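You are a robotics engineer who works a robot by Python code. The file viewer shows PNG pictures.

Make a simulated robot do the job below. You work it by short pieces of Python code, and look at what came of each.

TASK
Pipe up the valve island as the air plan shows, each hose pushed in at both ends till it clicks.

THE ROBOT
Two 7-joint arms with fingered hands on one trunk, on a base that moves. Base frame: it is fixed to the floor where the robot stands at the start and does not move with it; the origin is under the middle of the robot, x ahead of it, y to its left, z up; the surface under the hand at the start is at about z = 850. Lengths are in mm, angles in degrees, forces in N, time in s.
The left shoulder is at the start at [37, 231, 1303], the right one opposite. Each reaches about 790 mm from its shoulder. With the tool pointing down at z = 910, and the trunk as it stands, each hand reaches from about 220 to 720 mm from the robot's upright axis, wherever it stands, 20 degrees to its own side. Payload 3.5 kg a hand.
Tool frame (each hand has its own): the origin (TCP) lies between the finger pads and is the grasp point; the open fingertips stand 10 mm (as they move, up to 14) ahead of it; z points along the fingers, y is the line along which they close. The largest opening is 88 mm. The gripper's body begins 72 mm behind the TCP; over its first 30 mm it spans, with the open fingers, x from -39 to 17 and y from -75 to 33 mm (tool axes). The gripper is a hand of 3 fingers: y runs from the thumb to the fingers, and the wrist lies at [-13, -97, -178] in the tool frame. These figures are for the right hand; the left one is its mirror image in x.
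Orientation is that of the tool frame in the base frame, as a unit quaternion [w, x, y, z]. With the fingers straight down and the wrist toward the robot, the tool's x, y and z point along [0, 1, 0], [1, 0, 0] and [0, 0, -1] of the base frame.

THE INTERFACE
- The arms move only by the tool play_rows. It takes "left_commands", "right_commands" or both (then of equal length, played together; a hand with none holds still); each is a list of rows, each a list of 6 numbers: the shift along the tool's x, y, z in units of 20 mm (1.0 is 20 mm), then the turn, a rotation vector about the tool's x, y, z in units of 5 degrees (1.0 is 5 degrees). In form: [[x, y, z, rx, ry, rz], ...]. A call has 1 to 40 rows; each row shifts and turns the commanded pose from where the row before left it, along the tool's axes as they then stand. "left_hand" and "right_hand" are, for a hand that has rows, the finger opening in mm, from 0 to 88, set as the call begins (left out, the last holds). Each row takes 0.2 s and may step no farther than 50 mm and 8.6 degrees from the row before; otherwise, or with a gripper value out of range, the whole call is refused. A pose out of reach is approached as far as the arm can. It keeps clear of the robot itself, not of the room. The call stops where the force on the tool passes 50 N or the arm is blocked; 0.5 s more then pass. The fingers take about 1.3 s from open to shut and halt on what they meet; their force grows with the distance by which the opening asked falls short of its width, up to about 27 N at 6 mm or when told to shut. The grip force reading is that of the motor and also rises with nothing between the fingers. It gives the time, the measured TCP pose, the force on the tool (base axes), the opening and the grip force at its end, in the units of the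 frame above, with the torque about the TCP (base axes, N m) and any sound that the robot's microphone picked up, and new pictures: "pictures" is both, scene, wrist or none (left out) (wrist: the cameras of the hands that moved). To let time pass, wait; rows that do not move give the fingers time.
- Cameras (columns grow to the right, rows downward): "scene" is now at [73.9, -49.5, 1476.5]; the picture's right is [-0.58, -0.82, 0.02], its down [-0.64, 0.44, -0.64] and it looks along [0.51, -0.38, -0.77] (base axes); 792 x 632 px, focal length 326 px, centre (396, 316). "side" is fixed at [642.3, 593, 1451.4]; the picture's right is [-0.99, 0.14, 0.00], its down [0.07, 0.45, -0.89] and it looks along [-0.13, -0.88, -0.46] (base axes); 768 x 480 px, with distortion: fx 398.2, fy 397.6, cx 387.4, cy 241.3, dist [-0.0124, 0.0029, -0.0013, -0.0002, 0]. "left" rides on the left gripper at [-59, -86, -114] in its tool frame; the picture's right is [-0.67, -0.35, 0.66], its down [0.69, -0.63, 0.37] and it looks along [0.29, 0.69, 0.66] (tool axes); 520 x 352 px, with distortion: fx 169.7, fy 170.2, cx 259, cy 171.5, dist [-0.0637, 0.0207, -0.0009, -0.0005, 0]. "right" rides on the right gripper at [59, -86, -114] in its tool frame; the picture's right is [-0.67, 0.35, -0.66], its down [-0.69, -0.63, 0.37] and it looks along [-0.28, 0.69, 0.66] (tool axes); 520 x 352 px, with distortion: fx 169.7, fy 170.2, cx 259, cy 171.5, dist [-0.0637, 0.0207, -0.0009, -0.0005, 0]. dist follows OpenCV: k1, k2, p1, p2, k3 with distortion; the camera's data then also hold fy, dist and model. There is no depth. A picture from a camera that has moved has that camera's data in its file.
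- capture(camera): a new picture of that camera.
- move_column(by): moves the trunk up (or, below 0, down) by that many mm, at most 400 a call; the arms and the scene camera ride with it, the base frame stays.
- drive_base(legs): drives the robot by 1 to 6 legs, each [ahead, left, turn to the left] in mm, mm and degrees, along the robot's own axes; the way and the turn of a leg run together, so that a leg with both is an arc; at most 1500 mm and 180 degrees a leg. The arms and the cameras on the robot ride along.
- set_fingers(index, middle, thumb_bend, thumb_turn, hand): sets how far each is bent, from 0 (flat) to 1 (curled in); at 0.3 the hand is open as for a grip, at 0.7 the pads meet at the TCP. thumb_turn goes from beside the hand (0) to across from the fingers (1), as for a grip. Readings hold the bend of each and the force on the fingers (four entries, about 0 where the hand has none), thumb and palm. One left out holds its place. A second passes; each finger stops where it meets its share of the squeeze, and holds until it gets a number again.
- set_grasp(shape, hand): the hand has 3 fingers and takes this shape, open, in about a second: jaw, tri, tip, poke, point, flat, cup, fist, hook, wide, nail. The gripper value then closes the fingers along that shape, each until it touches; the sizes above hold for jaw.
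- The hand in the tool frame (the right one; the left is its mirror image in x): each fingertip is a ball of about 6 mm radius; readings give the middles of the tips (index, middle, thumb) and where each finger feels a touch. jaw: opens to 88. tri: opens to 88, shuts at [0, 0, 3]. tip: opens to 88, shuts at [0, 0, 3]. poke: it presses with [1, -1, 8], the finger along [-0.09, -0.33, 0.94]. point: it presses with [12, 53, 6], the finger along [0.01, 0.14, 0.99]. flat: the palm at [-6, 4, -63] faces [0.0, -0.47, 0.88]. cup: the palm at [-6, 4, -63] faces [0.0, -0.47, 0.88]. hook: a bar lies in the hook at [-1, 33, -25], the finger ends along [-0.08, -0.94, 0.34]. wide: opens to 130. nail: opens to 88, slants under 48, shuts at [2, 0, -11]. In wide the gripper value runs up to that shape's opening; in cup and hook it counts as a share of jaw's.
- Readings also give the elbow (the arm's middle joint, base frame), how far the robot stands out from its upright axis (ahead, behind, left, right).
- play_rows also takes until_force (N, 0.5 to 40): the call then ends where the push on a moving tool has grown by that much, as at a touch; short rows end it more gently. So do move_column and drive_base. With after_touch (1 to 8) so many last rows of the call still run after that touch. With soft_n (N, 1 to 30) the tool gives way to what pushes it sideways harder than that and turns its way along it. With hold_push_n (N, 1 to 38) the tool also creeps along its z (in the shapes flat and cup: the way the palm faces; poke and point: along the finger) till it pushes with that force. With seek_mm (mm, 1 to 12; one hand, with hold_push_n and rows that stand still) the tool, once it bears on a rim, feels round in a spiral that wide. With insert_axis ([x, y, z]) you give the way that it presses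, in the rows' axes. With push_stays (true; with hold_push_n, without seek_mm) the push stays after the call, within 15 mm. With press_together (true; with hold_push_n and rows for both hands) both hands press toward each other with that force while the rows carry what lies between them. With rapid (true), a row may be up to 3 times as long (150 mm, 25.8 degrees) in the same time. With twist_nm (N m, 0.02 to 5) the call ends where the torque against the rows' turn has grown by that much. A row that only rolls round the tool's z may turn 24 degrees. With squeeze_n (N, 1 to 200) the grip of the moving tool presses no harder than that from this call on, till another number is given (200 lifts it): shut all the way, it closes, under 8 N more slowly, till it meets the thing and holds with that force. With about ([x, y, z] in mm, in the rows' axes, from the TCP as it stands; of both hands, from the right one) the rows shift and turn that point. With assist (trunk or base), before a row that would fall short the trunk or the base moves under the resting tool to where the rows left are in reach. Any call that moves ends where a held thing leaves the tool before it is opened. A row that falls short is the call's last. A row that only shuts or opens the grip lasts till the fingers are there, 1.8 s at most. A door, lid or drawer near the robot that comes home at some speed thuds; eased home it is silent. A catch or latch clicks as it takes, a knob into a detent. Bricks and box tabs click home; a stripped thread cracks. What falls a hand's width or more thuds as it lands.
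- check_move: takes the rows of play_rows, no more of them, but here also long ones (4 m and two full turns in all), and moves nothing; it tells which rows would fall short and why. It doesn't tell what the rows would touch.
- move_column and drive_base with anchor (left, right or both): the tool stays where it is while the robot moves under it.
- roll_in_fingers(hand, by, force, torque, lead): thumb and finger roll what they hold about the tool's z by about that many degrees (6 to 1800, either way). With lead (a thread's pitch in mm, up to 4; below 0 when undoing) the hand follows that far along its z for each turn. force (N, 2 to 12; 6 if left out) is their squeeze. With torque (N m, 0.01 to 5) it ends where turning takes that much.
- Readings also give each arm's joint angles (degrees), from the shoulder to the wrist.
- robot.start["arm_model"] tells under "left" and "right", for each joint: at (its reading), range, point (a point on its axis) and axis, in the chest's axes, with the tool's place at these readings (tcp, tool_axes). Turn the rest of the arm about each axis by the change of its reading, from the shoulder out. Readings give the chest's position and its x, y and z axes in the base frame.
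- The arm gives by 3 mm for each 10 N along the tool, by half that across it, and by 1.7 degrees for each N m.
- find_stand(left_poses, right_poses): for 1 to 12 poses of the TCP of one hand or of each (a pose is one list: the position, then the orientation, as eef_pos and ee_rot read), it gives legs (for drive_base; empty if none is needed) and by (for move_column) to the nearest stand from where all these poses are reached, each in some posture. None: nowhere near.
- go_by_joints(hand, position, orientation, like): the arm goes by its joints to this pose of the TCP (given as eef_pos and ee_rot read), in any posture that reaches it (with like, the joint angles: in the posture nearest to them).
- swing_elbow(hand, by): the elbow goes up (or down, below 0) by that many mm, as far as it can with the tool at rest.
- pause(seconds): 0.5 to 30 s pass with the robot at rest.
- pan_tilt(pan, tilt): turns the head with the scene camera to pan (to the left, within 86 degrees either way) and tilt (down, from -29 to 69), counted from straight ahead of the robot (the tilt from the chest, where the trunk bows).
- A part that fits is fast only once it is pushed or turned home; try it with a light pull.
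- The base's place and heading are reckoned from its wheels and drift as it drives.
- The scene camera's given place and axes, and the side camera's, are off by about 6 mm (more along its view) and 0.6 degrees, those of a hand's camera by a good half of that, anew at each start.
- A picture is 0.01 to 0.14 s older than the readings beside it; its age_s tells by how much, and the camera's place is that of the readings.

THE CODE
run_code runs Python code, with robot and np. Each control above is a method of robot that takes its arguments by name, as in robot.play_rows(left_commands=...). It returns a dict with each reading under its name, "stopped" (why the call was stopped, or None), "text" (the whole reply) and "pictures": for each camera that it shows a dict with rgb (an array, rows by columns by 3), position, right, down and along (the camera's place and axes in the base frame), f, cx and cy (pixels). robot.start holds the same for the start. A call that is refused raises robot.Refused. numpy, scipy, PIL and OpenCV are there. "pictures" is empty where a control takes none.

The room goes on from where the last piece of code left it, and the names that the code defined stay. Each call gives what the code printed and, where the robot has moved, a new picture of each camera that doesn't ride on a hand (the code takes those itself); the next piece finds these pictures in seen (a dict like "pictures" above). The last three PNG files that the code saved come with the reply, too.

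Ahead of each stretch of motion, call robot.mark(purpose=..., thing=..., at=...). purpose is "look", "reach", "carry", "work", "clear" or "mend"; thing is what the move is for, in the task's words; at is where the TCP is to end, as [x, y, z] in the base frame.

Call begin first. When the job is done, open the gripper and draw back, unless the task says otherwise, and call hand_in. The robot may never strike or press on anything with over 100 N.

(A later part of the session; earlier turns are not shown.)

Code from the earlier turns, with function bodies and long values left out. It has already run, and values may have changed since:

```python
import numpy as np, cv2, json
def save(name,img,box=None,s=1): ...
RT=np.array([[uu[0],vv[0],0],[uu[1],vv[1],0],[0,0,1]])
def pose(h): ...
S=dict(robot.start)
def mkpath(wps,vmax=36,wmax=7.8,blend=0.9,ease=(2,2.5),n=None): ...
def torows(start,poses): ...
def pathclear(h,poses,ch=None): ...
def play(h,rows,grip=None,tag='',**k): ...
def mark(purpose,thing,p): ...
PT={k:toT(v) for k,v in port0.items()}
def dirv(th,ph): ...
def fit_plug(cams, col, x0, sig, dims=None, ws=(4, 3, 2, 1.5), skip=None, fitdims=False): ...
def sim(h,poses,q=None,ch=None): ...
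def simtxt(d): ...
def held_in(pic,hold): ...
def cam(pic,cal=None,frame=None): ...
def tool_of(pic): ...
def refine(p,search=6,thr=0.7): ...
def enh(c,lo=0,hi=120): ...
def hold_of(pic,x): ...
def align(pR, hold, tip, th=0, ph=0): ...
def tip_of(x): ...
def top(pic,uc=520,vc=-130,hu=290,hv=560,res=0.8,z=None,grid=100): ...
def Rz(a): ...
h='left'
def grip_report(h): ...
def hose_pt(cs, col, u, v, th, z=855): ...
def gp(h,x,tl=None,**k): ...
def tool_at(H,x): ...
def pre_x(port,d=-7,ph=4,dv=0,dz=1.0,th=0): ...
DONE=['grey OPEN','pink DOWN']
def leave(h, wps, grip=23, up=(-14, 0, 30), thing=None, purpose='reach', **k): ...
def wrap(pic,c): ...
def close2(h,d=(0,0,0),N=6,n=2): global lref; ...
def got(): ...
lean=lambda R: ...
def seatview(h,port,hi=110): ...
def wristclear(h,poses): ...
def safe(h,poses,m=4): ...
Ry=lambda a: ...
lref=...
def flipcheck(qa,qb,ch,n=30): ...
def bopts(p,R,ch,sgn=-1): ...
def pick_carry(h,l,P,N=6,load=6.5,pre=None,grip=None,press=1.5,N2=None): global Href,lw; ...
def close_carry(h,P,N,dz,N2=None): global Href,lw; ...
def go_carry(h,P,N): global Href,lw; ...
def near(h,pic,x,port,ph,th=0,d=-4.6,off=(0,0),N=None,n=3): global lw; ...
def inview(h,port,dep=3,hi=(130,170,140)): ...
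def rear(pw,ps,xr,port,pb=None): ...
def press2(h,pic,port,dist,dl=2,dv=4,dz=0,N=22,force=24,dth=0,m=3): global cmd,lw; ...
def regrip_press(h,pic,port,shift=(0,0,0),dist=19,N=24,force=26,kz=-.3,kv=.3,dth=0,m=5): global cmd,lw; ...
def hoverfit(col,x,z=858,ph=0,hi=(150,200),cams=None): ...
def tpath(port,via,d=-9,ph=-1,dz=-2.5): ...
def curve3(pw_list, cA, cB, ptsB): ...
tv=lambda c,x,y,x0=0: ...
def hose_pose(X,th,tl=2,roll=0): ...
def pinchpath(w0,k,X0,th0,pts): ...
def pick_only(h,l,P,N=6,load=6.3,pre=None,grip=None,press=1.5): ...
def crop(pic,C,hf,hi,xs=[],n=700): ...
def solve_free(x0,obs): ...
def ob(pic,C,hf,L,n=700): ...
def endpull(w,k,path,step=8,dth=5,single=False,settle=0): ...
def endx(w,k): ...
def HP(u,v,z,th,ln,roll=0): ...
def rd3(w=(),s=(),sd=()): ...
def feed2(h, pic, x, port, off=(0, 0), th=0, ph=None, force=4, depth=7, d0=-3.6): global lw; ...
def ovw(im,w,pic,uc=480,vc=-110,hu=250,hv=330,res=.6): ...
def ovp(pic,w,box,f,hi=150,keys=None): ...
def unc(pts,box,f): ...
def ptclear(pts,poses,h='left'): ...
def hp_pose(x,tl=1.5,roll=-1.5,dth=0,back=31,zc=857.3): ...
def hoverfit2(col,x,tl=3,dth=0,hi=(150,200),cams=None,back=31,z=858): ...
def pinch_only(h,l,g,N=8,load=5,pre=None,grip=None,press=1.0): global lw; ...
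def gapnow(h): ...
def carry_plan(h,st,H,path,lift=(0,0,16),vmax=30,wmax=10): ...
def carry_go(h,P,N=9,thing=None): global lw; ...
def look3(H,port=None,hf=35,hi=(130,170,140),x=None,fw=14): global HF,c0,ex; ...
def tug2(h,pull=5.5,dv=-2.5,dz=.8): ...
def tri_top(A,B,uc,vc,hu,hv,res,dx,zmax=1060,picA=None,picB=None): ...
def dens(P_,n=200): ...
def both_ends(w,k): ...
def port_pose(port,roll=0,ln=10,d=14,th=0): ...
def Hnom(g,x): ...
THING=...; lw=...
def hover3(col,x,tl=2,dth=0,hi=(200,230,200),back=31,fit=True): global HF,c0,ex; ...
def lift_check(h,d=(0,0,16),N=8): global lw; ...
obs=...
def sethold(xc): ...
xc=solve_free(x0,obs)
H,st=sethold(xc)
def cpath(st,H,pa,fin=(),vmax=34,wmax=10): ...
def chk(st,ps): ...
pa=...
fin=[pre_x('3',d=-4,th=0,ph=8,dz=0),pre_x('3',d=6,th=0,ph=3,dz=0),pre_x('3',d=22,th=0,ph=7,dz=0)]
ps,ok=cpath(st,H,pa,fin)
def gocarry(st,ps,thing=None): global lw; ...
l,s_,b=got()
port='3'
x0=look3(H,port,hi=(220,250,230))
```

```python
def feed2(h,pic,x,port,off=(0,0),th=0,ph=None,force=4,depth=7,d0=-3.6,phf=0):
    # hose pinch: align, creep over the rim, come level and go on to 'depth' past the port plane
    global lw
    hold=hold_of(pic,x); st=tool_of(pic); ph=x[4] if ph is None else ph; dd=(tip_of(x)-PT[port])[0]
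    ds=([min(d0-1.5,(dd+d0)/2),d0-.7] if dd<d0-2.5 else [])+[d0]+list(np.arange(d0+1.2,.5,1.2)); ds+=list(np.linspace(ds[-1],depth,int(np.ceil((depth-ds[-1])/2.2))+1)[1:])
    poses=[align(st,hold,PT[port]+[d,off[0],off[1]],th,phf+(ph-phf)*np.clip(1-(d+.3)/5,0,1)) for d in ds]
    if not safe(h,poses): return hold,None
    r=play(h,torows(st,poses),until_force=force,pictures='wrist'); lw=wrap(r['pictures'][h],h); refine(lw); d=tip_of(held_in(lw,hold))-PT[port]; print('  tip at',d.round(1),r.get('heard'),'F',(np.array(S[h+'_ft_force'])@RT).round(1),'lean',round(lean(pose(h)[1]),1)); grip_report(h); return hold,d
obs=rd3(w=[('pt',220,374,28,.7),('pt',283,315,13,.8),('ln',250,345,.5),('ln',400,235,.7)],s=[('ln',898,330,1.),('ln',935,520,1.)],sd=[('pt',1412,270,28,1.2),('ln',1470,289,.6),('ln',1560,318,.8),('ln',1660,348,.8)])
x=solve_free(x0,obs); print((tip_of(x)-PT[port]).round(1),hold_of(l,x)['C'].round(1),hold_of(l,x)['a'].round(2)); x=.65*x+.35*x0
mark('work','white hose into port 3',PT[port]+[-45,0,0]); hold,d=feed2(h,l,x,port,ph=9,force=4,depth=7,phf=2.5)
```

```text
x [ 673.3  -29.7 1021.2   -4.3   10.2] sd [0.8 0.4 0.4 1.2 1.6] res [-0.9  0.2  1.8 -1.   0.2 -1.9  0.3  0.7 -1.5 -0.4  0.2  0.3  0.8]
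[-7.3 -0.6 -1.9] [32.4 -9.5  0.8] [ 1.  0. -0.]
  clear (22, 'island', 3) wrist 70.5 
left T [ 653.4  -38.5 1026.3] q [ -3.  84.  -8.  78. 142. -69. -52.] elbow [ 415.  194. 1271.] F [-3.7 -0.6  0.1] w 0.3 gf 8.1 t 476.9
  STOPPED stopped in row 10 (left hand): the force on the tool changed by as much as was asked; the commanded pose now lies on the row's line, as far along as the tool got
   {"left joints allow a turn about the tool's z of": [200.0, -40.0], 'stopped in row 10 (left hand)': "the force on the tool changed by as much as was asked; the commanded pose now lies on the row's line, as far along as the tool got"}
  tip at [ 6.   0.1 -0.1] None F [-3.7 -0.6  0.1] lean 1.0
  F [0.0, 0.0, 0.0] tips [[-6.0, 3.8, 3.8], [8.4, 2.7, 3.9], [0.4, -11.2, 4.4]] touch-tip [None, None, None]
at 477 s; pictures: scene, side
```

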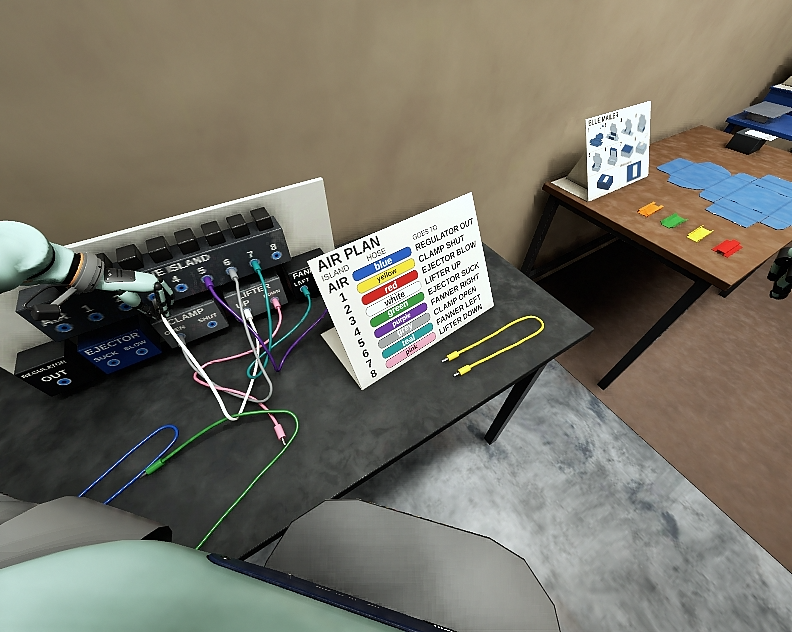

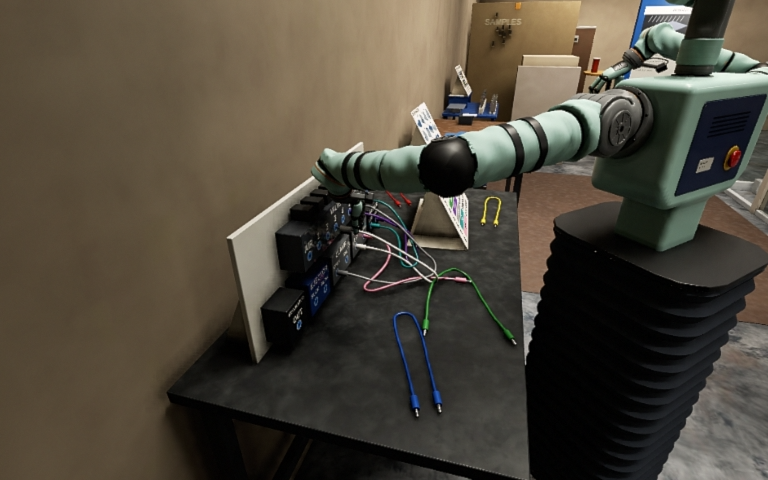

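```python
l,s_,b=got(); x0=look3(hold,port,hf=30,hi=(190,230,200))
```

```text
nominal [ 686.   -31.1 1026.6   -0.     2.7] tip [ 6.   0.1 -0.1]
at 477 s; pictures: a.png
```

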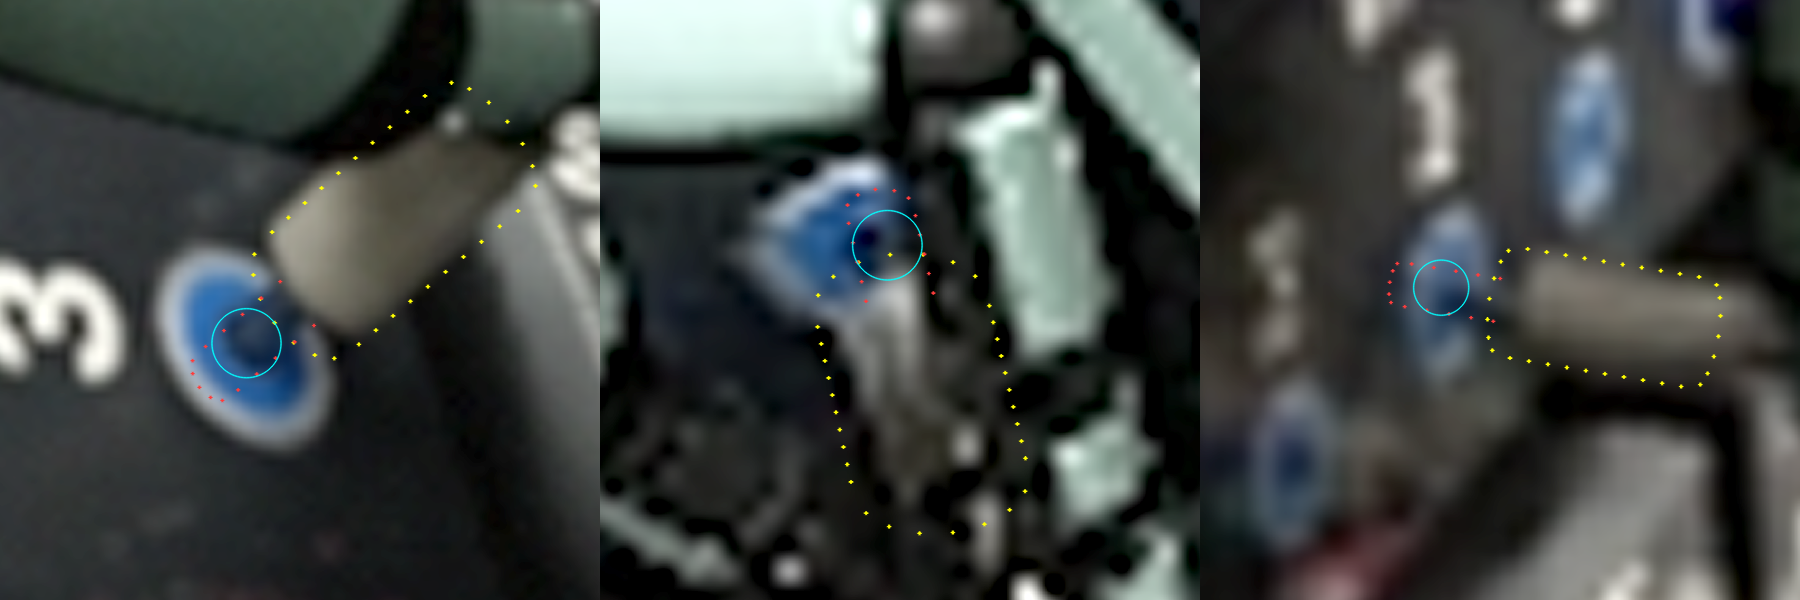

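```python
def home(port,dist=21,dl=4,dv=1.8,dz=0,force=21,hi=200,dth=0):
    hd=press2(h,l,port,dist,dl=dl,dv=dv,dz=dz,N=27,force=force,dth=dth,m=2)
    if hd and 'snap' in str(hd):
        F=tug2(h); seatview(h,port,hi); return F[0]>3
    return False
print(home(port))
```

```text
lean + 4.0 wrist 68.1 (11, 'island', 3)
left T [ 668.1  -37.5 1028.7] q [ -1.  83.  -8.  76. 139. -68. -54.] elbow [ 419.  188. 1264.] F [-15.8  -2.   -0.1] w 0.3 gf 27.5 t 478.6
   {'left_touch': [None, [10.7, -2.2, 2.9], None], "left joints allow a turn about the tool's z of": [190.0, -40.0], 'heard': 'snap'}
  F [0.1, 4.0, 0.1] tips [[-5.5, 4.7, 4.3], [7.7, 2.0, 2.7], [0.3, -9.2, 3.6]] touch-tip [None, [3.0, -4.2, 0.2], None]
heard snap F [-15.8  -2.   -0.1] M [34. 48. 40.] moved [14.   2.1  1.3]
left T [ 661.2  -38.4 1028.7] q [ -5.  84.  -6.  80. 138. -65. -54.] elbow [ 412.  198. 1276.] F [6.  2.7 1.7] w 0.3 gf 27.7 t 479.7
   {'left_mean force': [5.48, -0.28, 2.48], 'right_mean force': [0.15, 0.04, -0.17], "left joints allow a turn about the tool's z of": [200.0, -30.0]}
  pull [5.1 2.  2.5] None
True
at 480 s; pictures: scene, side, b.png
```

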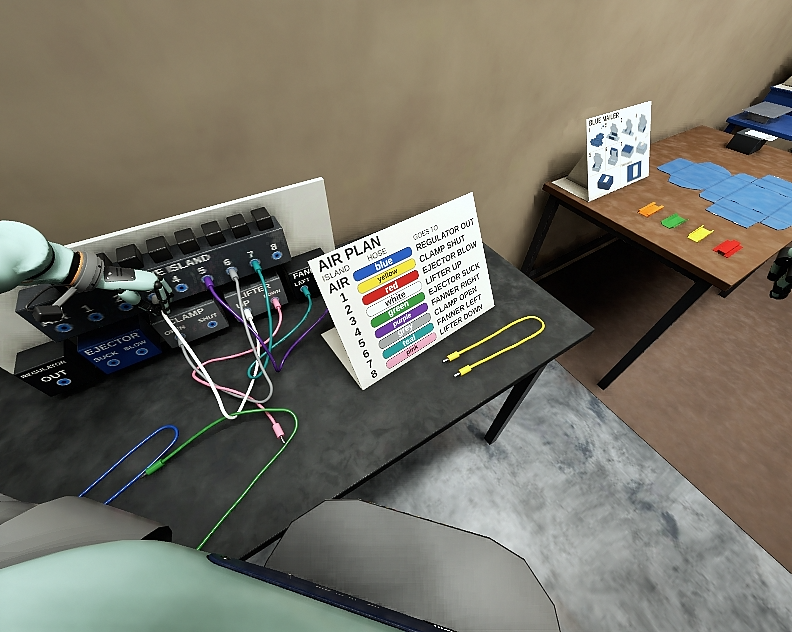

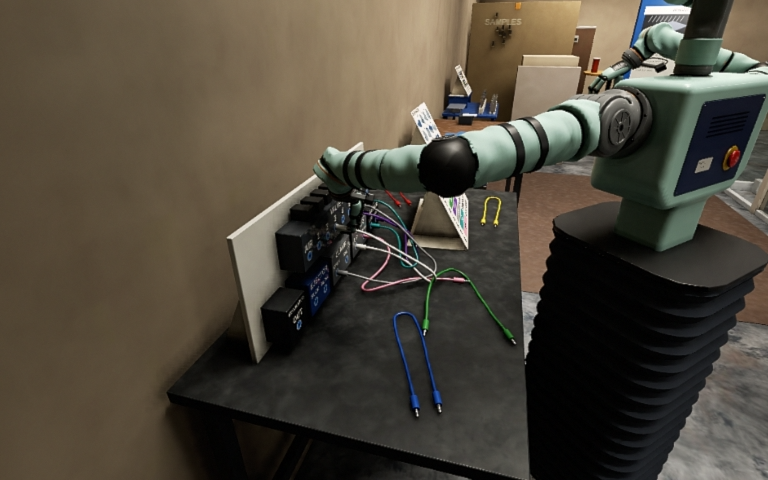

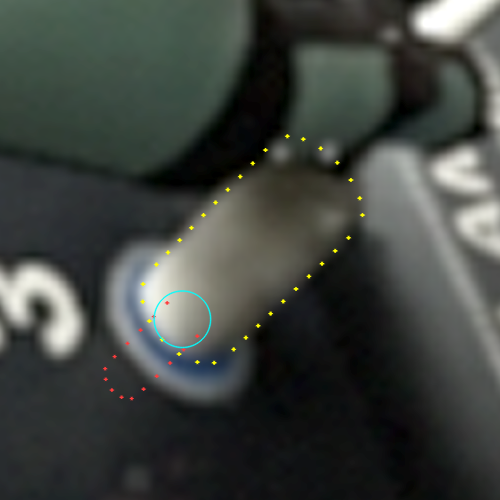

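```python
DONE.append('white 3'); l,s_,b=got()
save('a.png',np.hstack([top(s_,480,0,250,250,.56),top(b,480,0,250,250,.56)]))
save('c.png',np.hstack([cv2.resize(enh(cam(s_),0,230)['rgb'][320:500,130:310],None,fx=4.8,fy=4.8,interpolation=cv2.INTER_CUBIC),cv2.resize(enh(cam(b),0,200)['rgb'][210:354,365:520],None,fx=6,fy=6,interpolation=cv2.INTER_CUBIC)[:,:930]]))
```

```text
at 480 s; pictures: a.png, c.png
```

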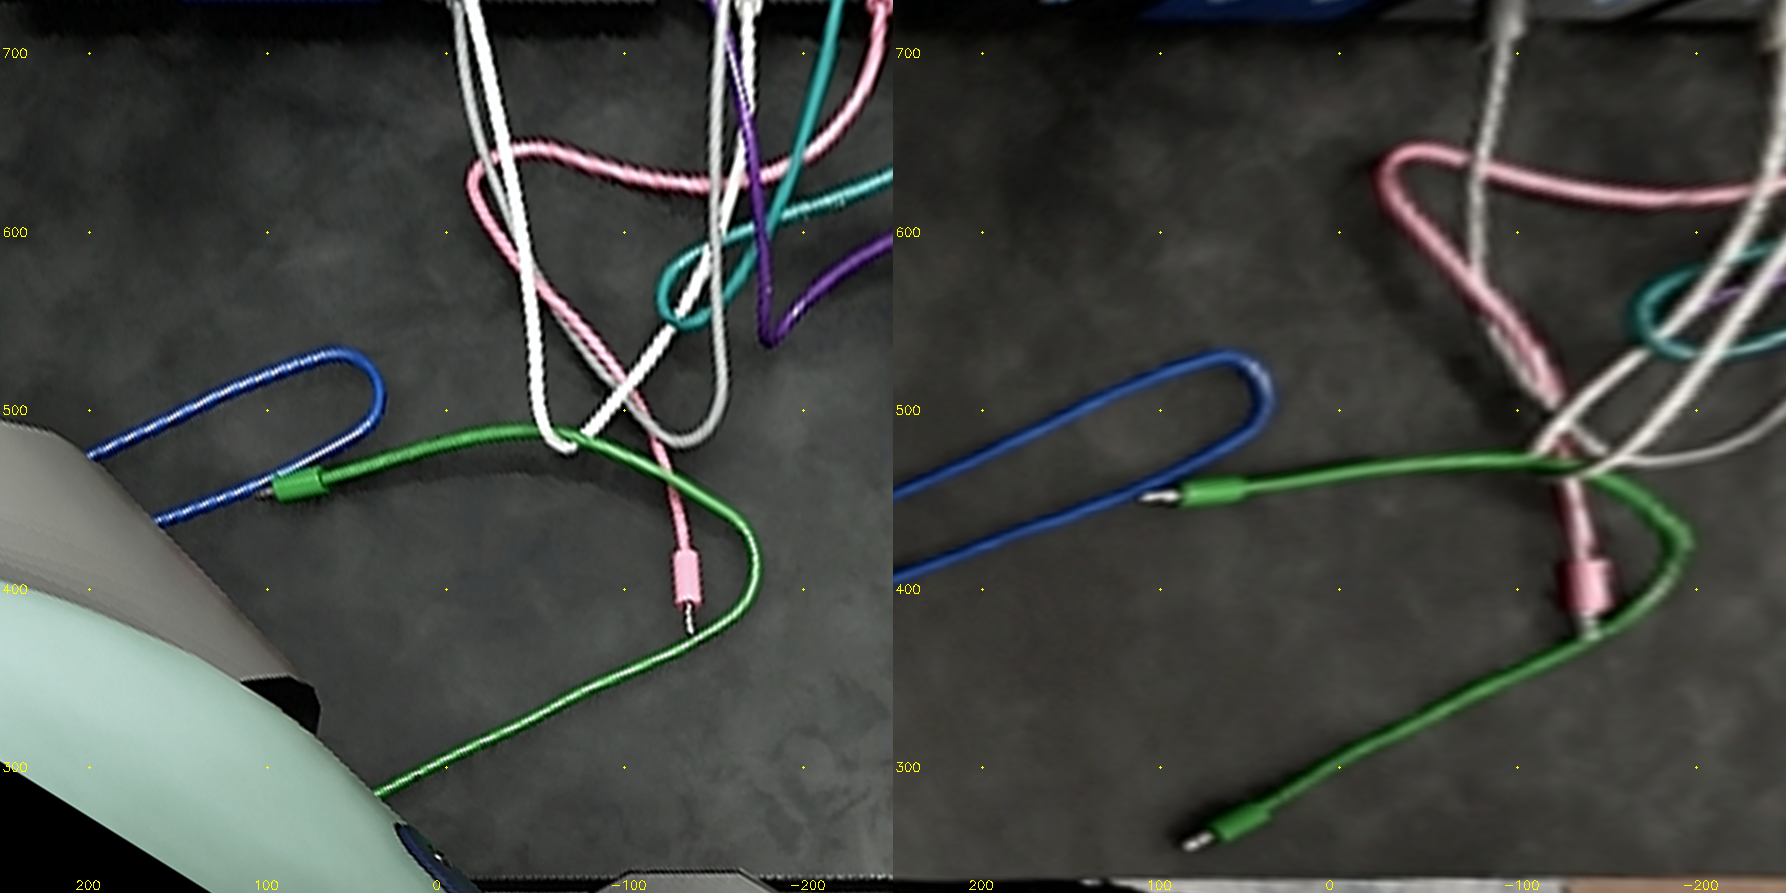

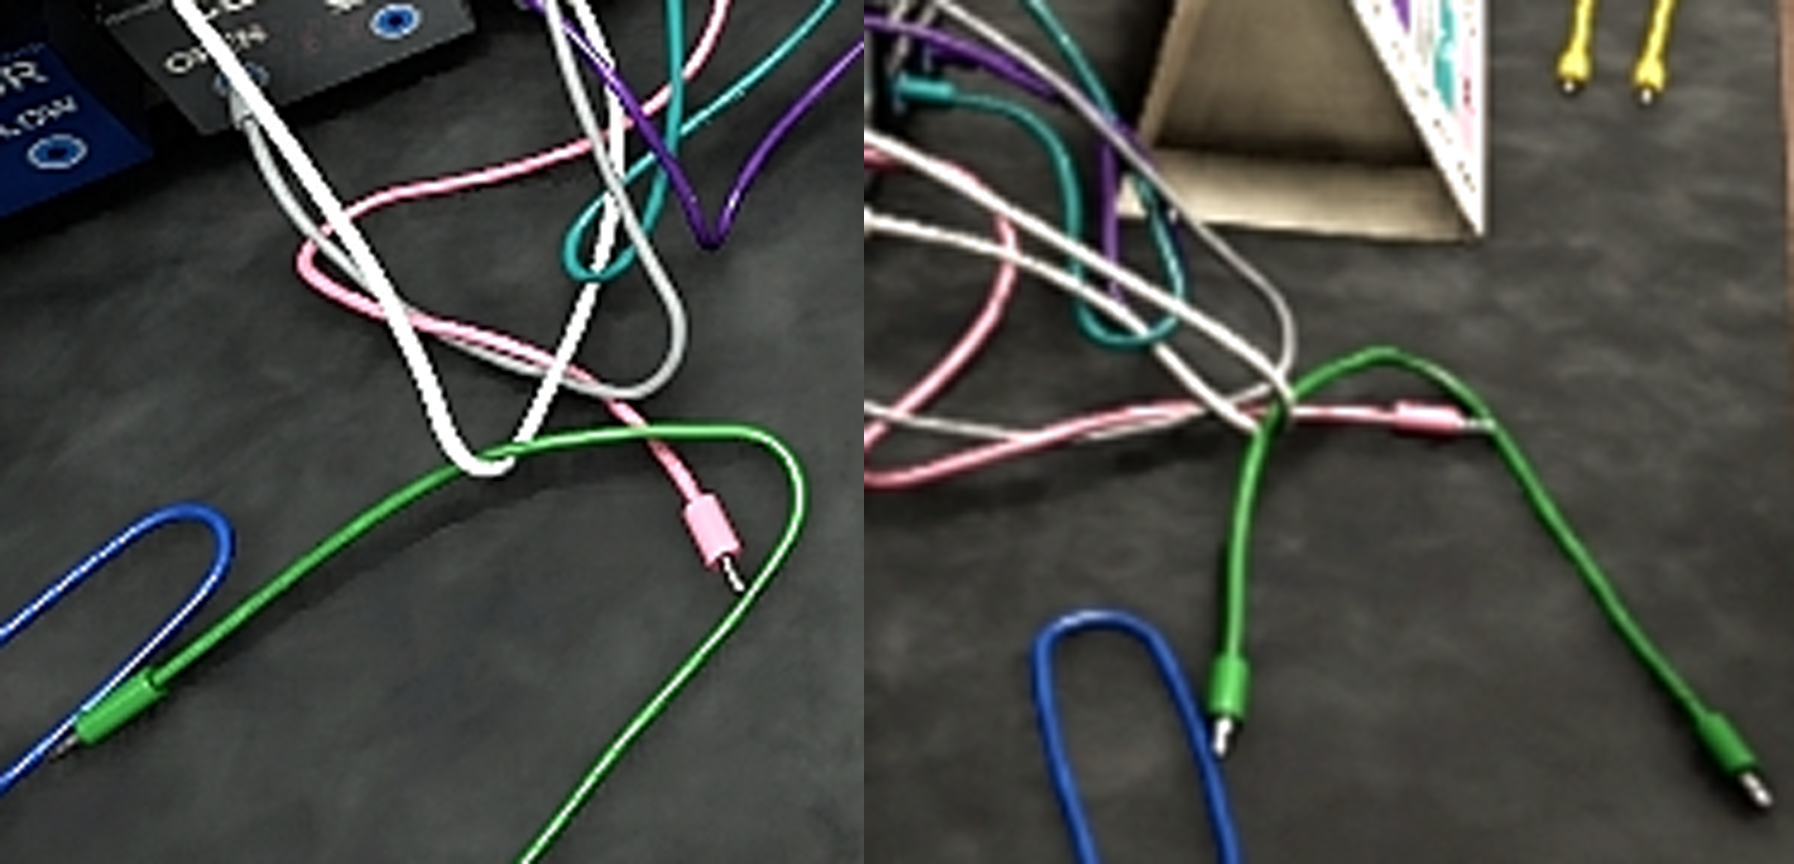

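```python
c0=np.array([460,68,863.]); ex=[]; HF=(60,60,60)
save('a.png',np.hstack([crop(p_,c0,f_,h_,[],600) for p_,f_,h_ in zip((l,s_,b),HF,(150,200,170))]))
xi=np.array(fit_plug([cam(s_),cam(b)],'green',[457,82,861,103,-10],(5,5,4,8,8))[:5]); print(xi.round(1))
save('b.png',np.hstack([crop(p_,c0,f_,h_,[xi],600) for p_,f_,h_ in zip((l,s_,b),HF,(150,200,170))]))
for d in (30,45,70): q=xi[:3]-dirv(xi[3],xi[4])*d; print(d,q.round(1),hose_pt([cam(s_),cam(b)],'green',q[0],q[1],xi[3],q[2]).round(1),hose_pt([cam(s_),cam(b)],'blue',q[0]+14,q[1],115,854).round(1))
```

```text
[454.   79.5 863.7  95.1 -14.7]
30 [456.6  50.6 871.3] [459.2  50.8 867.5] [482.   55.8 854.4]
45 [457.9  36.1 875.1] [461.4  36.4 869.4] [479.1  39.5 838. ]
70 [460.1  12.  881.5] [464.1  12.4 876. ] [473.5  11.8 844. ]
at 480 s; pictures: a.png, b.png
```

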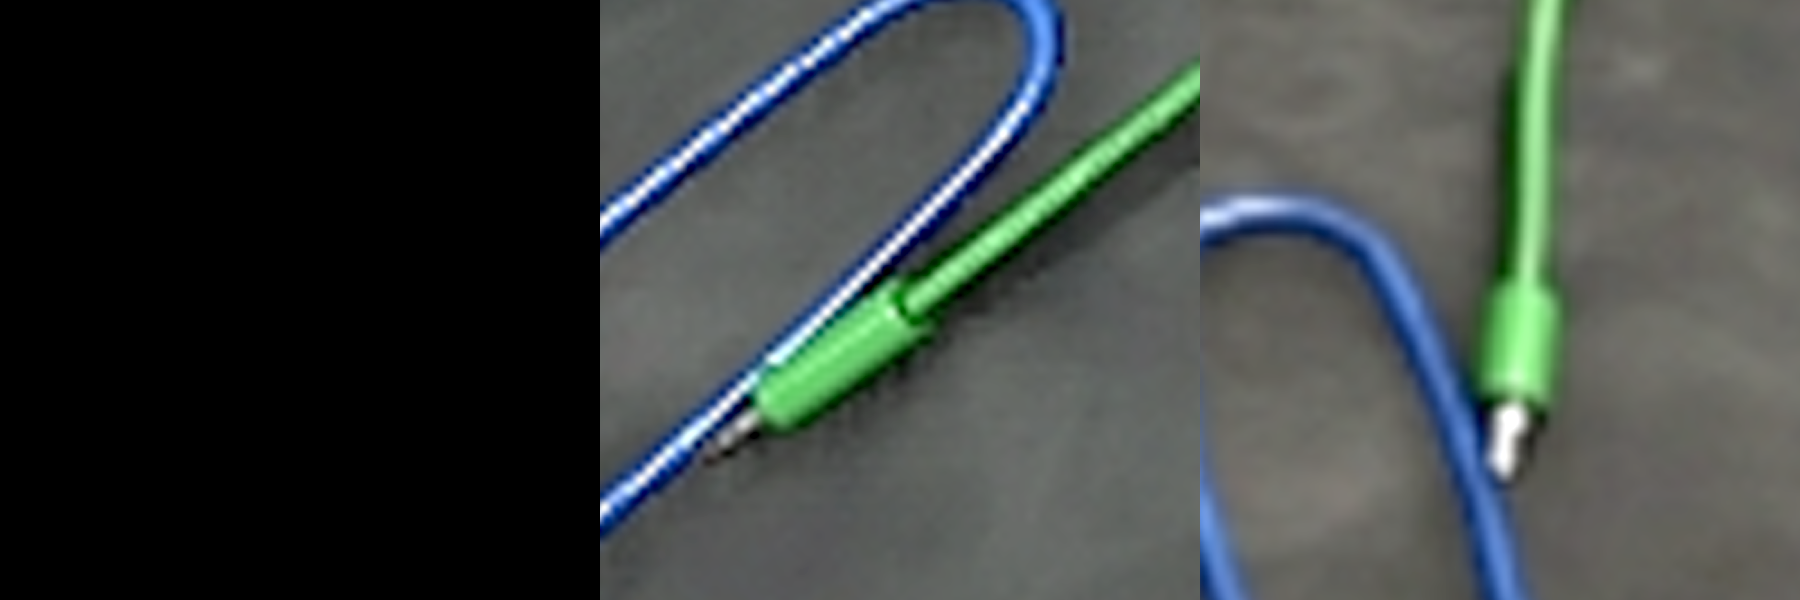

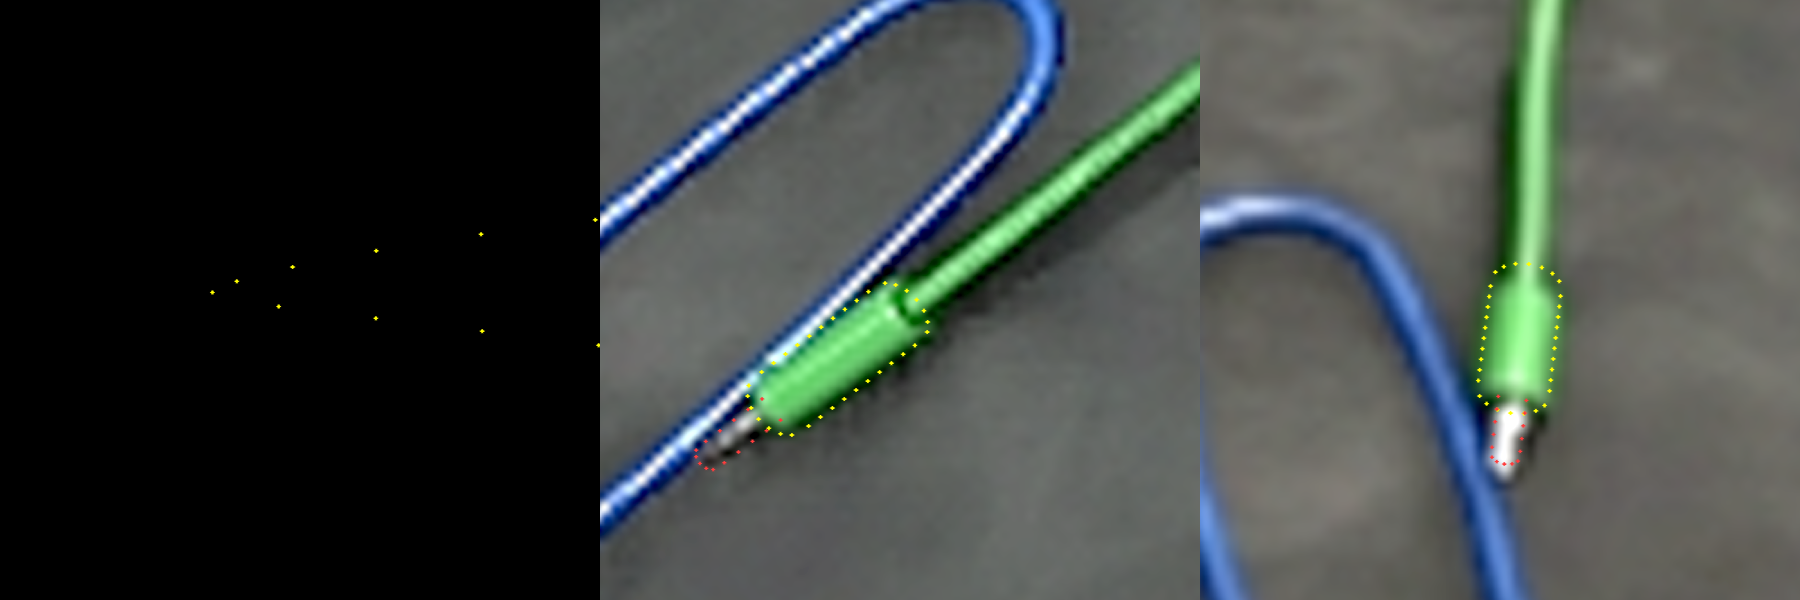

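```python
def hp_pose3(x,tl,dth=0,back=31.5,roll=-1.5,dz=0):
    X=np.array(x[:3])-dirv(x[3],x[4])*back+[0,0,dz]; R=gp(h,np.array([0,0,858,x[3]+dth,0]),tl,roll=roll)[1]; return X-R@[0,-2.5,3.2],R
xi=np.array([455,80.5,861.5,97,-12.]); g=hp_pose3(xi,-7,dth=-3); hv=(g[0]+[0,0,24],g[1]); print(g[0].round(1))
wps=[HP(590,0,1065,18,4),HP(495,45,985,66,-2),hv]
rows,poses,ok=leave(h,wps,up=(-10,0,24),vmax=36,wmax=10); print(ok,pathclear(h,poses),wristclear(h,poses))
Hn=Hnom(g,xi); Hn['a']=np.array([1,-.09,.09]); Hn['a']/=np.linalg.norm(Hn['a']); aT=g[1]@Hn['a']; Hn['R']=Ry(-np.degrees(np.arcsin(aT[2])))@Rz(-np.degrees(np.arctan2(aT[1],aT[0])))@g[1]
for pa in ([(465,100,895,92,-5),(530,135,925,50,3),(620,113,915,6,5),pre_x('SUCK',d=-12,th=0,ph=5,dz=0)],[(465,100,895,92,-5),(530,135,925,50,15),(620,113,915,6,12),pre_x('SUCK',d=-12,th=0,ph=8,dz=0)]):
    ps=mkpath([g,(g[0]+[0,0,16],g[1])]+[tool_at(Hn,w) for w in pa],vmax=30,wmax=9,ease=(2.5,2.5),blend=.8); fin=[tool_at(Hn,pre_x('SUCK',d=d,th=0,ph=2,dz=0)) for d in (-4,7,14)]
    d=sim(h,poses+[g]+ps+fin); print(len(ps),simtxt(d),pathclear(h,ps+fin),wristclear(h,ps+fin)); print(np.round(d['Q'][len(poses):]).astype(int)[::2].tolist())
```

```text
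[461.1  50.5 871.3]
13 rows;  | err 0.086 arm 86(row 0) hand 28 self 167 limit 0 q4min 82 q6min 29 dq 24 end [-47, 29, 14, 128, 24, -62, 75] (29, 'island', 3)
False ((29, 'island', 3), (56, 'table', 6)) 80.58743629496547
15 err 0.086 arm 49(row 31) hand 11 self 160 limit 0 q4min 48 q6min 5 dq 24 end [6, 82, -49, 48, -36, 68, 37] ((12, 'island', 2), (12, 'island', 2)) 22.217782082590602
[[-46, 28, 12, 123, 21, -58, 74], [-48, 33, 13, 126, 25, -60, 72], [-53, 47, 14, 124, 30, -49, 60], [-60, 62, 14, 118, 34, -29, 46], [-64, 79, 11, 110, 34, -7, 34], [-56, 94, -5, 98, 26, 17, 29], [-28, 96, -32, 84, -1, 36, 34], [-7, 88, -43, 65, -24, 54, 37], [0, 85, -47, 56, -32, 63, 38], [6, 82, -49, 48, -36, 68, 37]]
15 err 0.086 arm 49(row 31) hand 11 self 160 limit 0 q4min 48 q6min 0 dq 24 end [6, 82, -50, 48, -35, 68, 37] ((12, 'island', 2), (12, 'island', 2)) 22.217782082590602
[[-46, 28, 12, 123, 21, -58, 74], [-48, 33, 13, 126, 25, -61, 72], [-51, 45, 13, 125, 26, -54, 61], [-55, 55, 13, 122, 24, -42, 50], [-59, 67, 11, 116, 22, -26, 39], [-58, 83, 4, 104, 19, 0, 29], [-38, 93, -20, 89, 6, 26, 26], [-10, 88, -41, 68, -20, 49, 33], [1, 85, -48, 56, -31, 63, 38], [6, 82, -50, 48, -35, 68, 37]]
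at 480 s; pictures: none, as the robot has not moved
```

```python
st=pose(h)
for nm,wps in dict(a=[HP(590,0,1065,18,4),HP(495,45,985,66,-2),hv],b=[HP(590,-15,1060,8,0),HP(495,35,960,45,-5),hv],c=[HP(600,-20,1070,30,0),HP(510,30,990,80,-6),hv],d=[HP(590,-20,1065,15,-4),HP(495,30,975,55,-10),hv]).items():
    rows,poses,ok=leave(h,wps,up=(-10,0,24),vmax=36,wmax=10); d=sim(h,poses); print(nm,np.round(d['Q']).astype(int)[2::2].tolist()); print('   ',chk(st,poses)[:300].replace('\n',' | '))
```

```text
13 rows;  | err 0.086 arm 86(row 0) hand 28 self 167 limit 0 q4min 82 q6min 29 dq 24 end [-47, 29, 14, 128, 24, -62, 75] (29, 'island', 3)
a [[-37, 92, 17, 96, 137, -48, -46], [-66, 87, 39, 113, 110, -31, -16], [-65, 76, 32, 124, 69, -34, 31], [-56, 58, 24, 130, 49, -51, 57], [-49, 37, 16, 130, 32, -60, 71], [-47, 29, 14, 128, 24, -62, 75]]
    every row is in reach | left fingertips at the last pose, as now bent (base frame): [[441.0, -149.0, 892.0], [443.0, -134.0, 890.0], [430.0, -139.0, 891.0]]
14 rows;  | err 0.465 arm 85(row 0) hand 28 self 151 limit 0 q4min 82 q6min 12 dq 32 end [-46, 25, 16, 128, 26, -62, 70] (29, 'island', 3)
b [[-30, 92, 11, 94, 141, -54, -49], [-56, 87, 28, 108, 126, -38, -34], [-66, 86, 29, 119, 91, -13, -1], [-57, 62, 17, 123, 52, -34, 41], [-51, 41, 16, 127, 38, -51, 58], [-47, 27, 16, 128, 27, -61, 69]]
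    every row is in reach | left fingertips at the last pose, as now bent (base frame): [[441.0, -150.0, 892.0], [443.0, -135.0, 890.0], [430.0, -139.0, 891.0]]
14 rows;  | err 0.063 arm 85(row 0) hand 28 self 182 limit 0 q4min 82 q6min 29 dq 26 end [-49, 41, 8, 128, 20, -60, 90] (29, 'island', 4)
c [[-31, 94, 11, 95, 137, -47, -43], [-63, 94, 37, 108, 115, -32, -12], [-66, 86, 35, 119, 73, -31, 39], [-57, 71, 26, 129, 51, -49, 72], [-51, 54, 15, 131, 35, -61, 86], [-50, 42, 8, 128, 21, -61, 89]]
    every row is in reach | left fingertips at the last pose, as now bent (base frame): [[441.0, -150.0, 892.0], [443.0, -135.0, 890.0], [430.0, -139.0, 891.0]]
13 rows;  | err 0.505 arm 85(row 0) hand 28 self 164 limit 0 q4min 82 q6min 15 dq 29 end [-47, 28, 14, 128, 25, -62, 74] (29, 'island', 3)
d [[-30, 93, 11, 94, 141, -53, -45], [-60, 89, 31, 108, 127, -35, -26], [-66, 83, 33, 122, 83, -16, 17], [-56, 58, 19, 126, 49, -40, 53], [-49, 36, 15, 128, 32, -57, 69], [-47, 28, 14, 128, 25, -62, 74]]
    every row is in reach | left fingertips at the last pose, as now bent (base frame): [[441.0, -150.0, 892.0], [444.0, -135.0, 890.0], [430.0, -139.0, 891.0]]
at 480 s; pictures: scene, side
```

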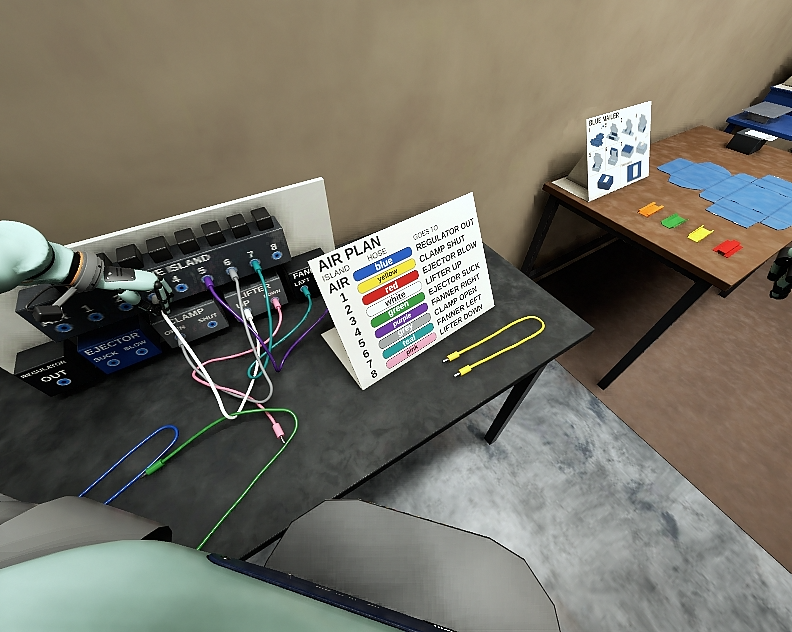

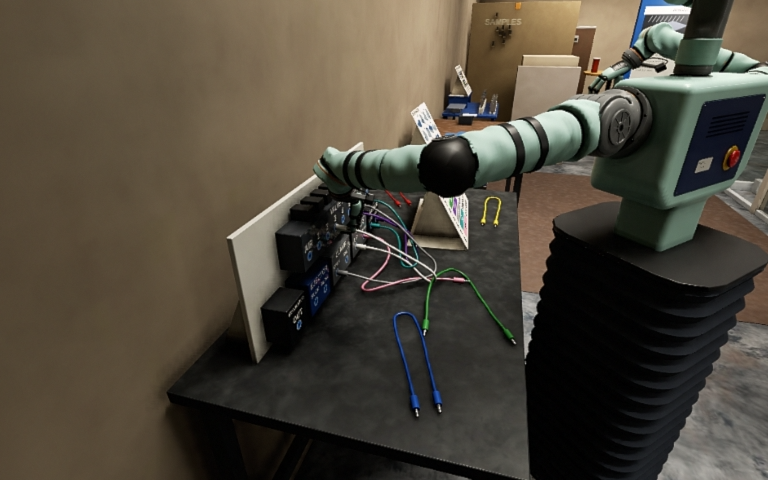

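```python
wps=[HP(595,-8,1068,24,3),HP(500,40,988,72,-4),hv]
rows,poses,ok=leave(h,wps,up=(-10,0,24),vmax=36,wmax=10); t=chk(st,poses); print(t[:40])
if t.startswith('every row') and safe(h,poses):
    THING='green hose end for EJECTOR SUCK'; mark('reach',THING,g[0]); r=play(h,[[0]*6]+rows,grip=20,rapid=True,pictures='wrist'); lw=wrap(r['pictures'][h],h); print(r.get('heard'))
```

```text
13 rows;  | err 0.063 arm 86(row 0) hand 28 self 182 limit 0 q4min 82 q6min 30 dq 25 end [-48, 33, 11, 128, 23, -61, 80] (29, 'island', 4)
every row is in reach
left fingertips at
  clear (29, 'island', 4) wrist 80.9 
left T [456.6  49.9 896.2] q [-47.  25.  16. 128.  26. -62.  69.] elbow [ 117.  234. 1116.] F [-0.5 -0.8 -0.2] w 21.5 gf 0.0 t 484.7
   {"left joints allow a turn about the tool's z of": [290.0, -70.0]}
None
at 485 s; pictures: scene, side
```

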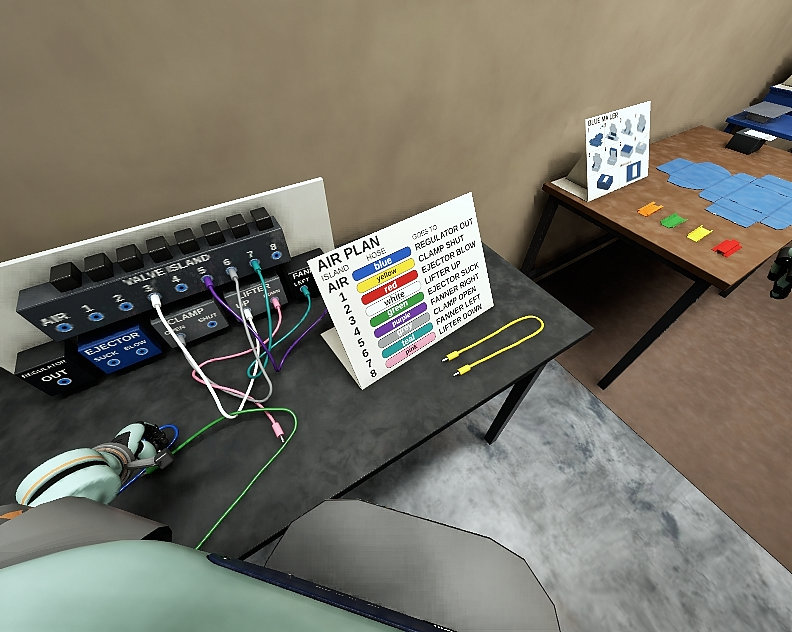

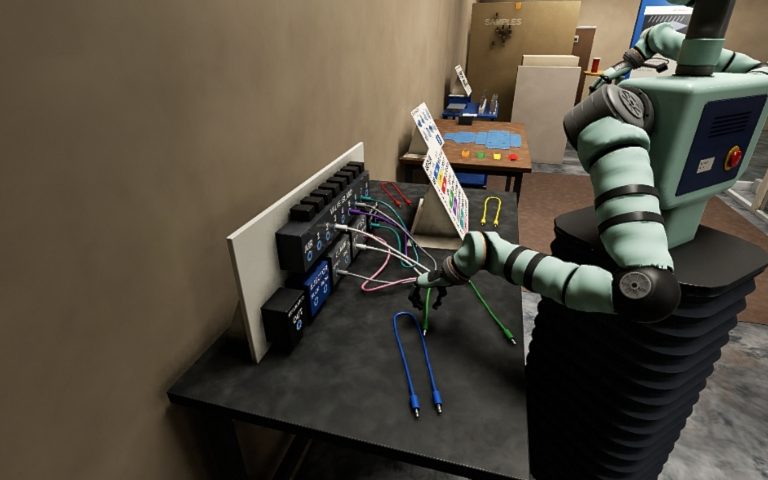

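```python
l,s_,b=got(); c0=xi[:3]-dirv(xi[3],0)*14; HF=(55,55,60); tp=np.array(S[h+'_fingertips']); ex=[(g[0]+g[1]@t,6) for t in tp]
save('a.png',np.hstack([crop(p_,c0,f_,h_,[xi],600) for p_,f_,h_ in zip((l,s_,b),HF,(150,200,170))]))
for d in (25,35,50): q=xi[:3]-dirv(xi[3],xi[4])*d; print(d,q.round(1),hose_pt([cam(l),cam(b)],'green',q[0],q[1],xi[3],q[2]).round(1),hose_pt([cam(l),cam(s_)],'green',q[0],q[1],xi[3],q[2]).round(1))
```

```text
25 [458.   56.2 866.7] [457.5  56.2 868.3] [456.   56.  873.8]
35 [459.2  46.5 868.8] [459.4  46.5 867.7] [459.1  46.5 869.3]
50 [461.   32.  871.9] [461.8  32.1 869.5] [462.6  32.2 869.3]
at 485 s; pictures: a.png
```

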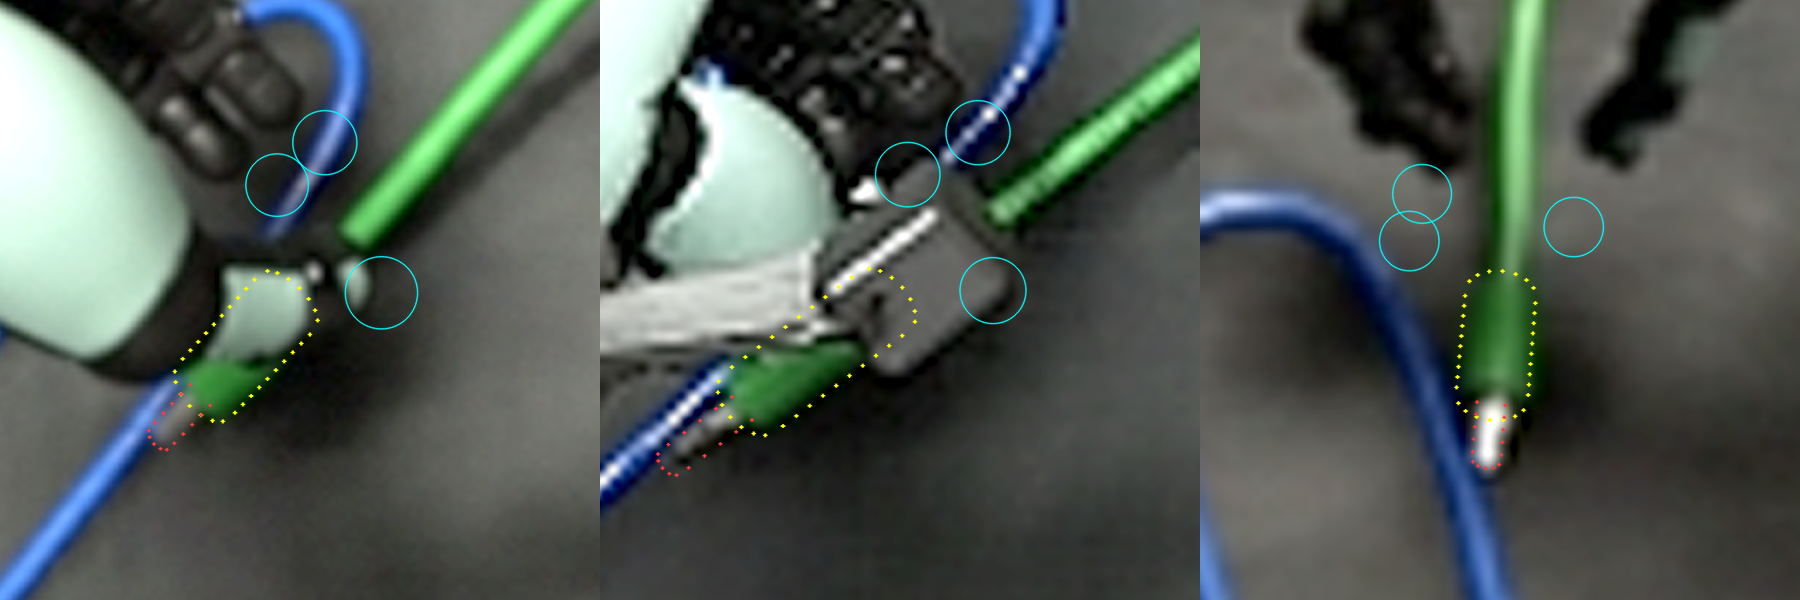

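```python
def pinch_air(h,l,g,N=8,force=2.5):
    global lw
    st=tool_of(l); mark('reach',THING,g[0]); ps=mkpath([st,(g[0]+[0,0,7],g[1]),g],vmax=7,wmax=3,ease=(1,1.5))
    r=play(h,torows(st,ps),until_force=force); p=pose(h)[0]; print('  off',(p-g[0]).round(1))
    if r['stopped']: return False
    d=g[0]-p; close2(h,d*(np.abs(d)>.9)*.8,N,n=4); lw=lref; print('  gap',round(gapnow(h),1),'gf',S[h+'_grip_force']); return 12.3<gapnow(h)<17.5
g=hp_pose3(xi,-4.5,dth=-2,back=31.5,dz=-1.3); print(g[0].round(1))
if pinch_air(h,l,g):
    H=Hnom(g,xi); mark('carry',THING,PT['SUCK']+[-70,0,0]); lift_check(h,(0,3,16))
```

```text
[461.1  50.4 870. ]
left T [462.5  50.  869.8] q [-43.  23.  14. 123.  22. -62.  68.] elbow [ 121.  218. 1099.] F [ 0.8 -0.3  0.3] w 21.5 gf 0.0 t 486.8
   {"left joints allow a turn about the tool's z of": [290.0, -60.0]}
  off [ 1.3 -0.4 -0.2]
left T [462.2  49.7 869.9] q [-43.  23.  14. 123.  22. -63.  68.] elbow [ 121.  218. 1099.] F [0.3 0.7 1. ] w 0.0 gf 4.1 t 488.3
   {'left_mean force': [-0.21, -0.16, -0.14], 'right_mean force': [-0.02, -0.12, -0.14], "left joints allow a turn about the tool's z of": [290.0, -60.0]}
  F [0.0, 0.0, 0.0] tips [[-6.2, 3.1, 4.6], [8.8, 1.8, 5.3], [-0.4, -13.3, 3.5]] touch-tip [None, None, None]
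  gap 15.8 gf 4.1
left T [460.   52.  885.7] q [-44.  23.  16. 126.  24. -65.  69.] elbow [ 119.  223. 1105.] F [-0.1 -0.3 -0.3] w 0.0 gf 8.1 t 489.3
   {"left joints allow a turn about the tool's z of": [290.0, -70.0]}
  F [0.1, 0.0, 0.0] tips [[-5.9, 3.5, 4.3], [8.8, 1.8, 5.3], [0.1, -10.5, 3.9]] touch-tip [None, None, None]
  gap 13.3
at 489 s; pictures: scene, side
```

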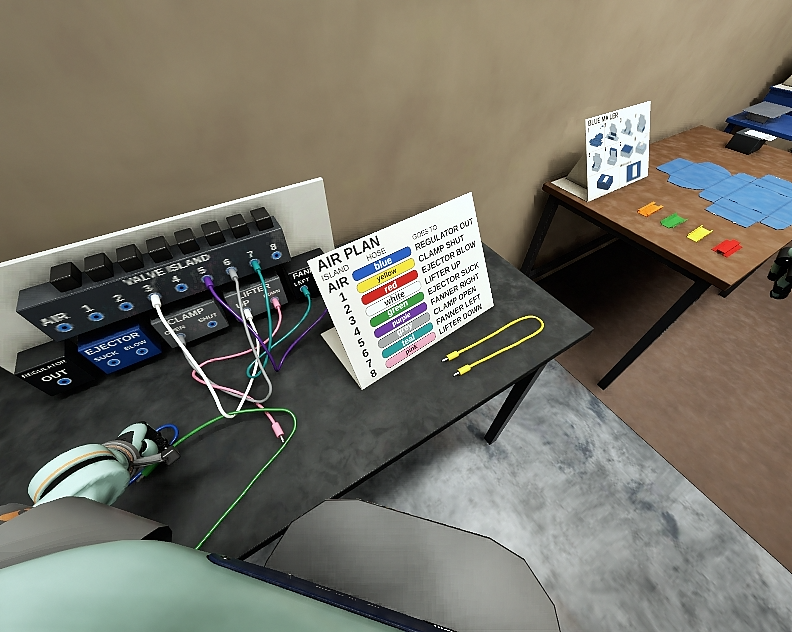

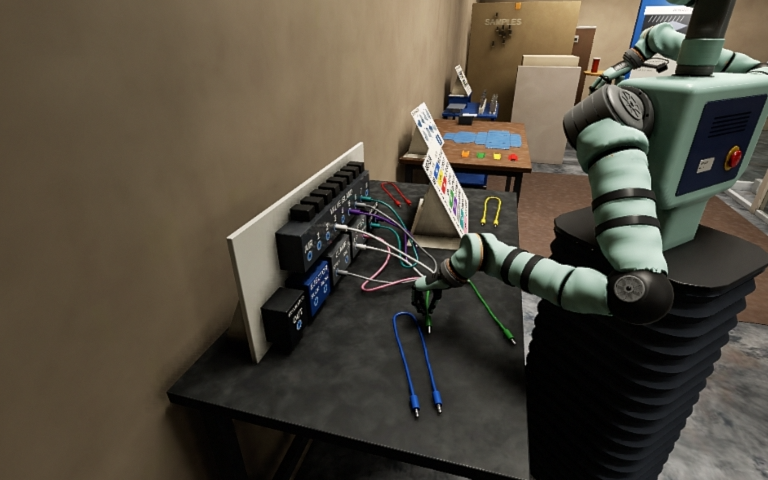

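```python
l,s_,b=got(); x0=look3(H,None,40,(170,230,200),fw=0)
```

```text
nominal [452.6  82.4 878.7  99.9  -5.8] tip
at 489 s; pictures: a.png
```

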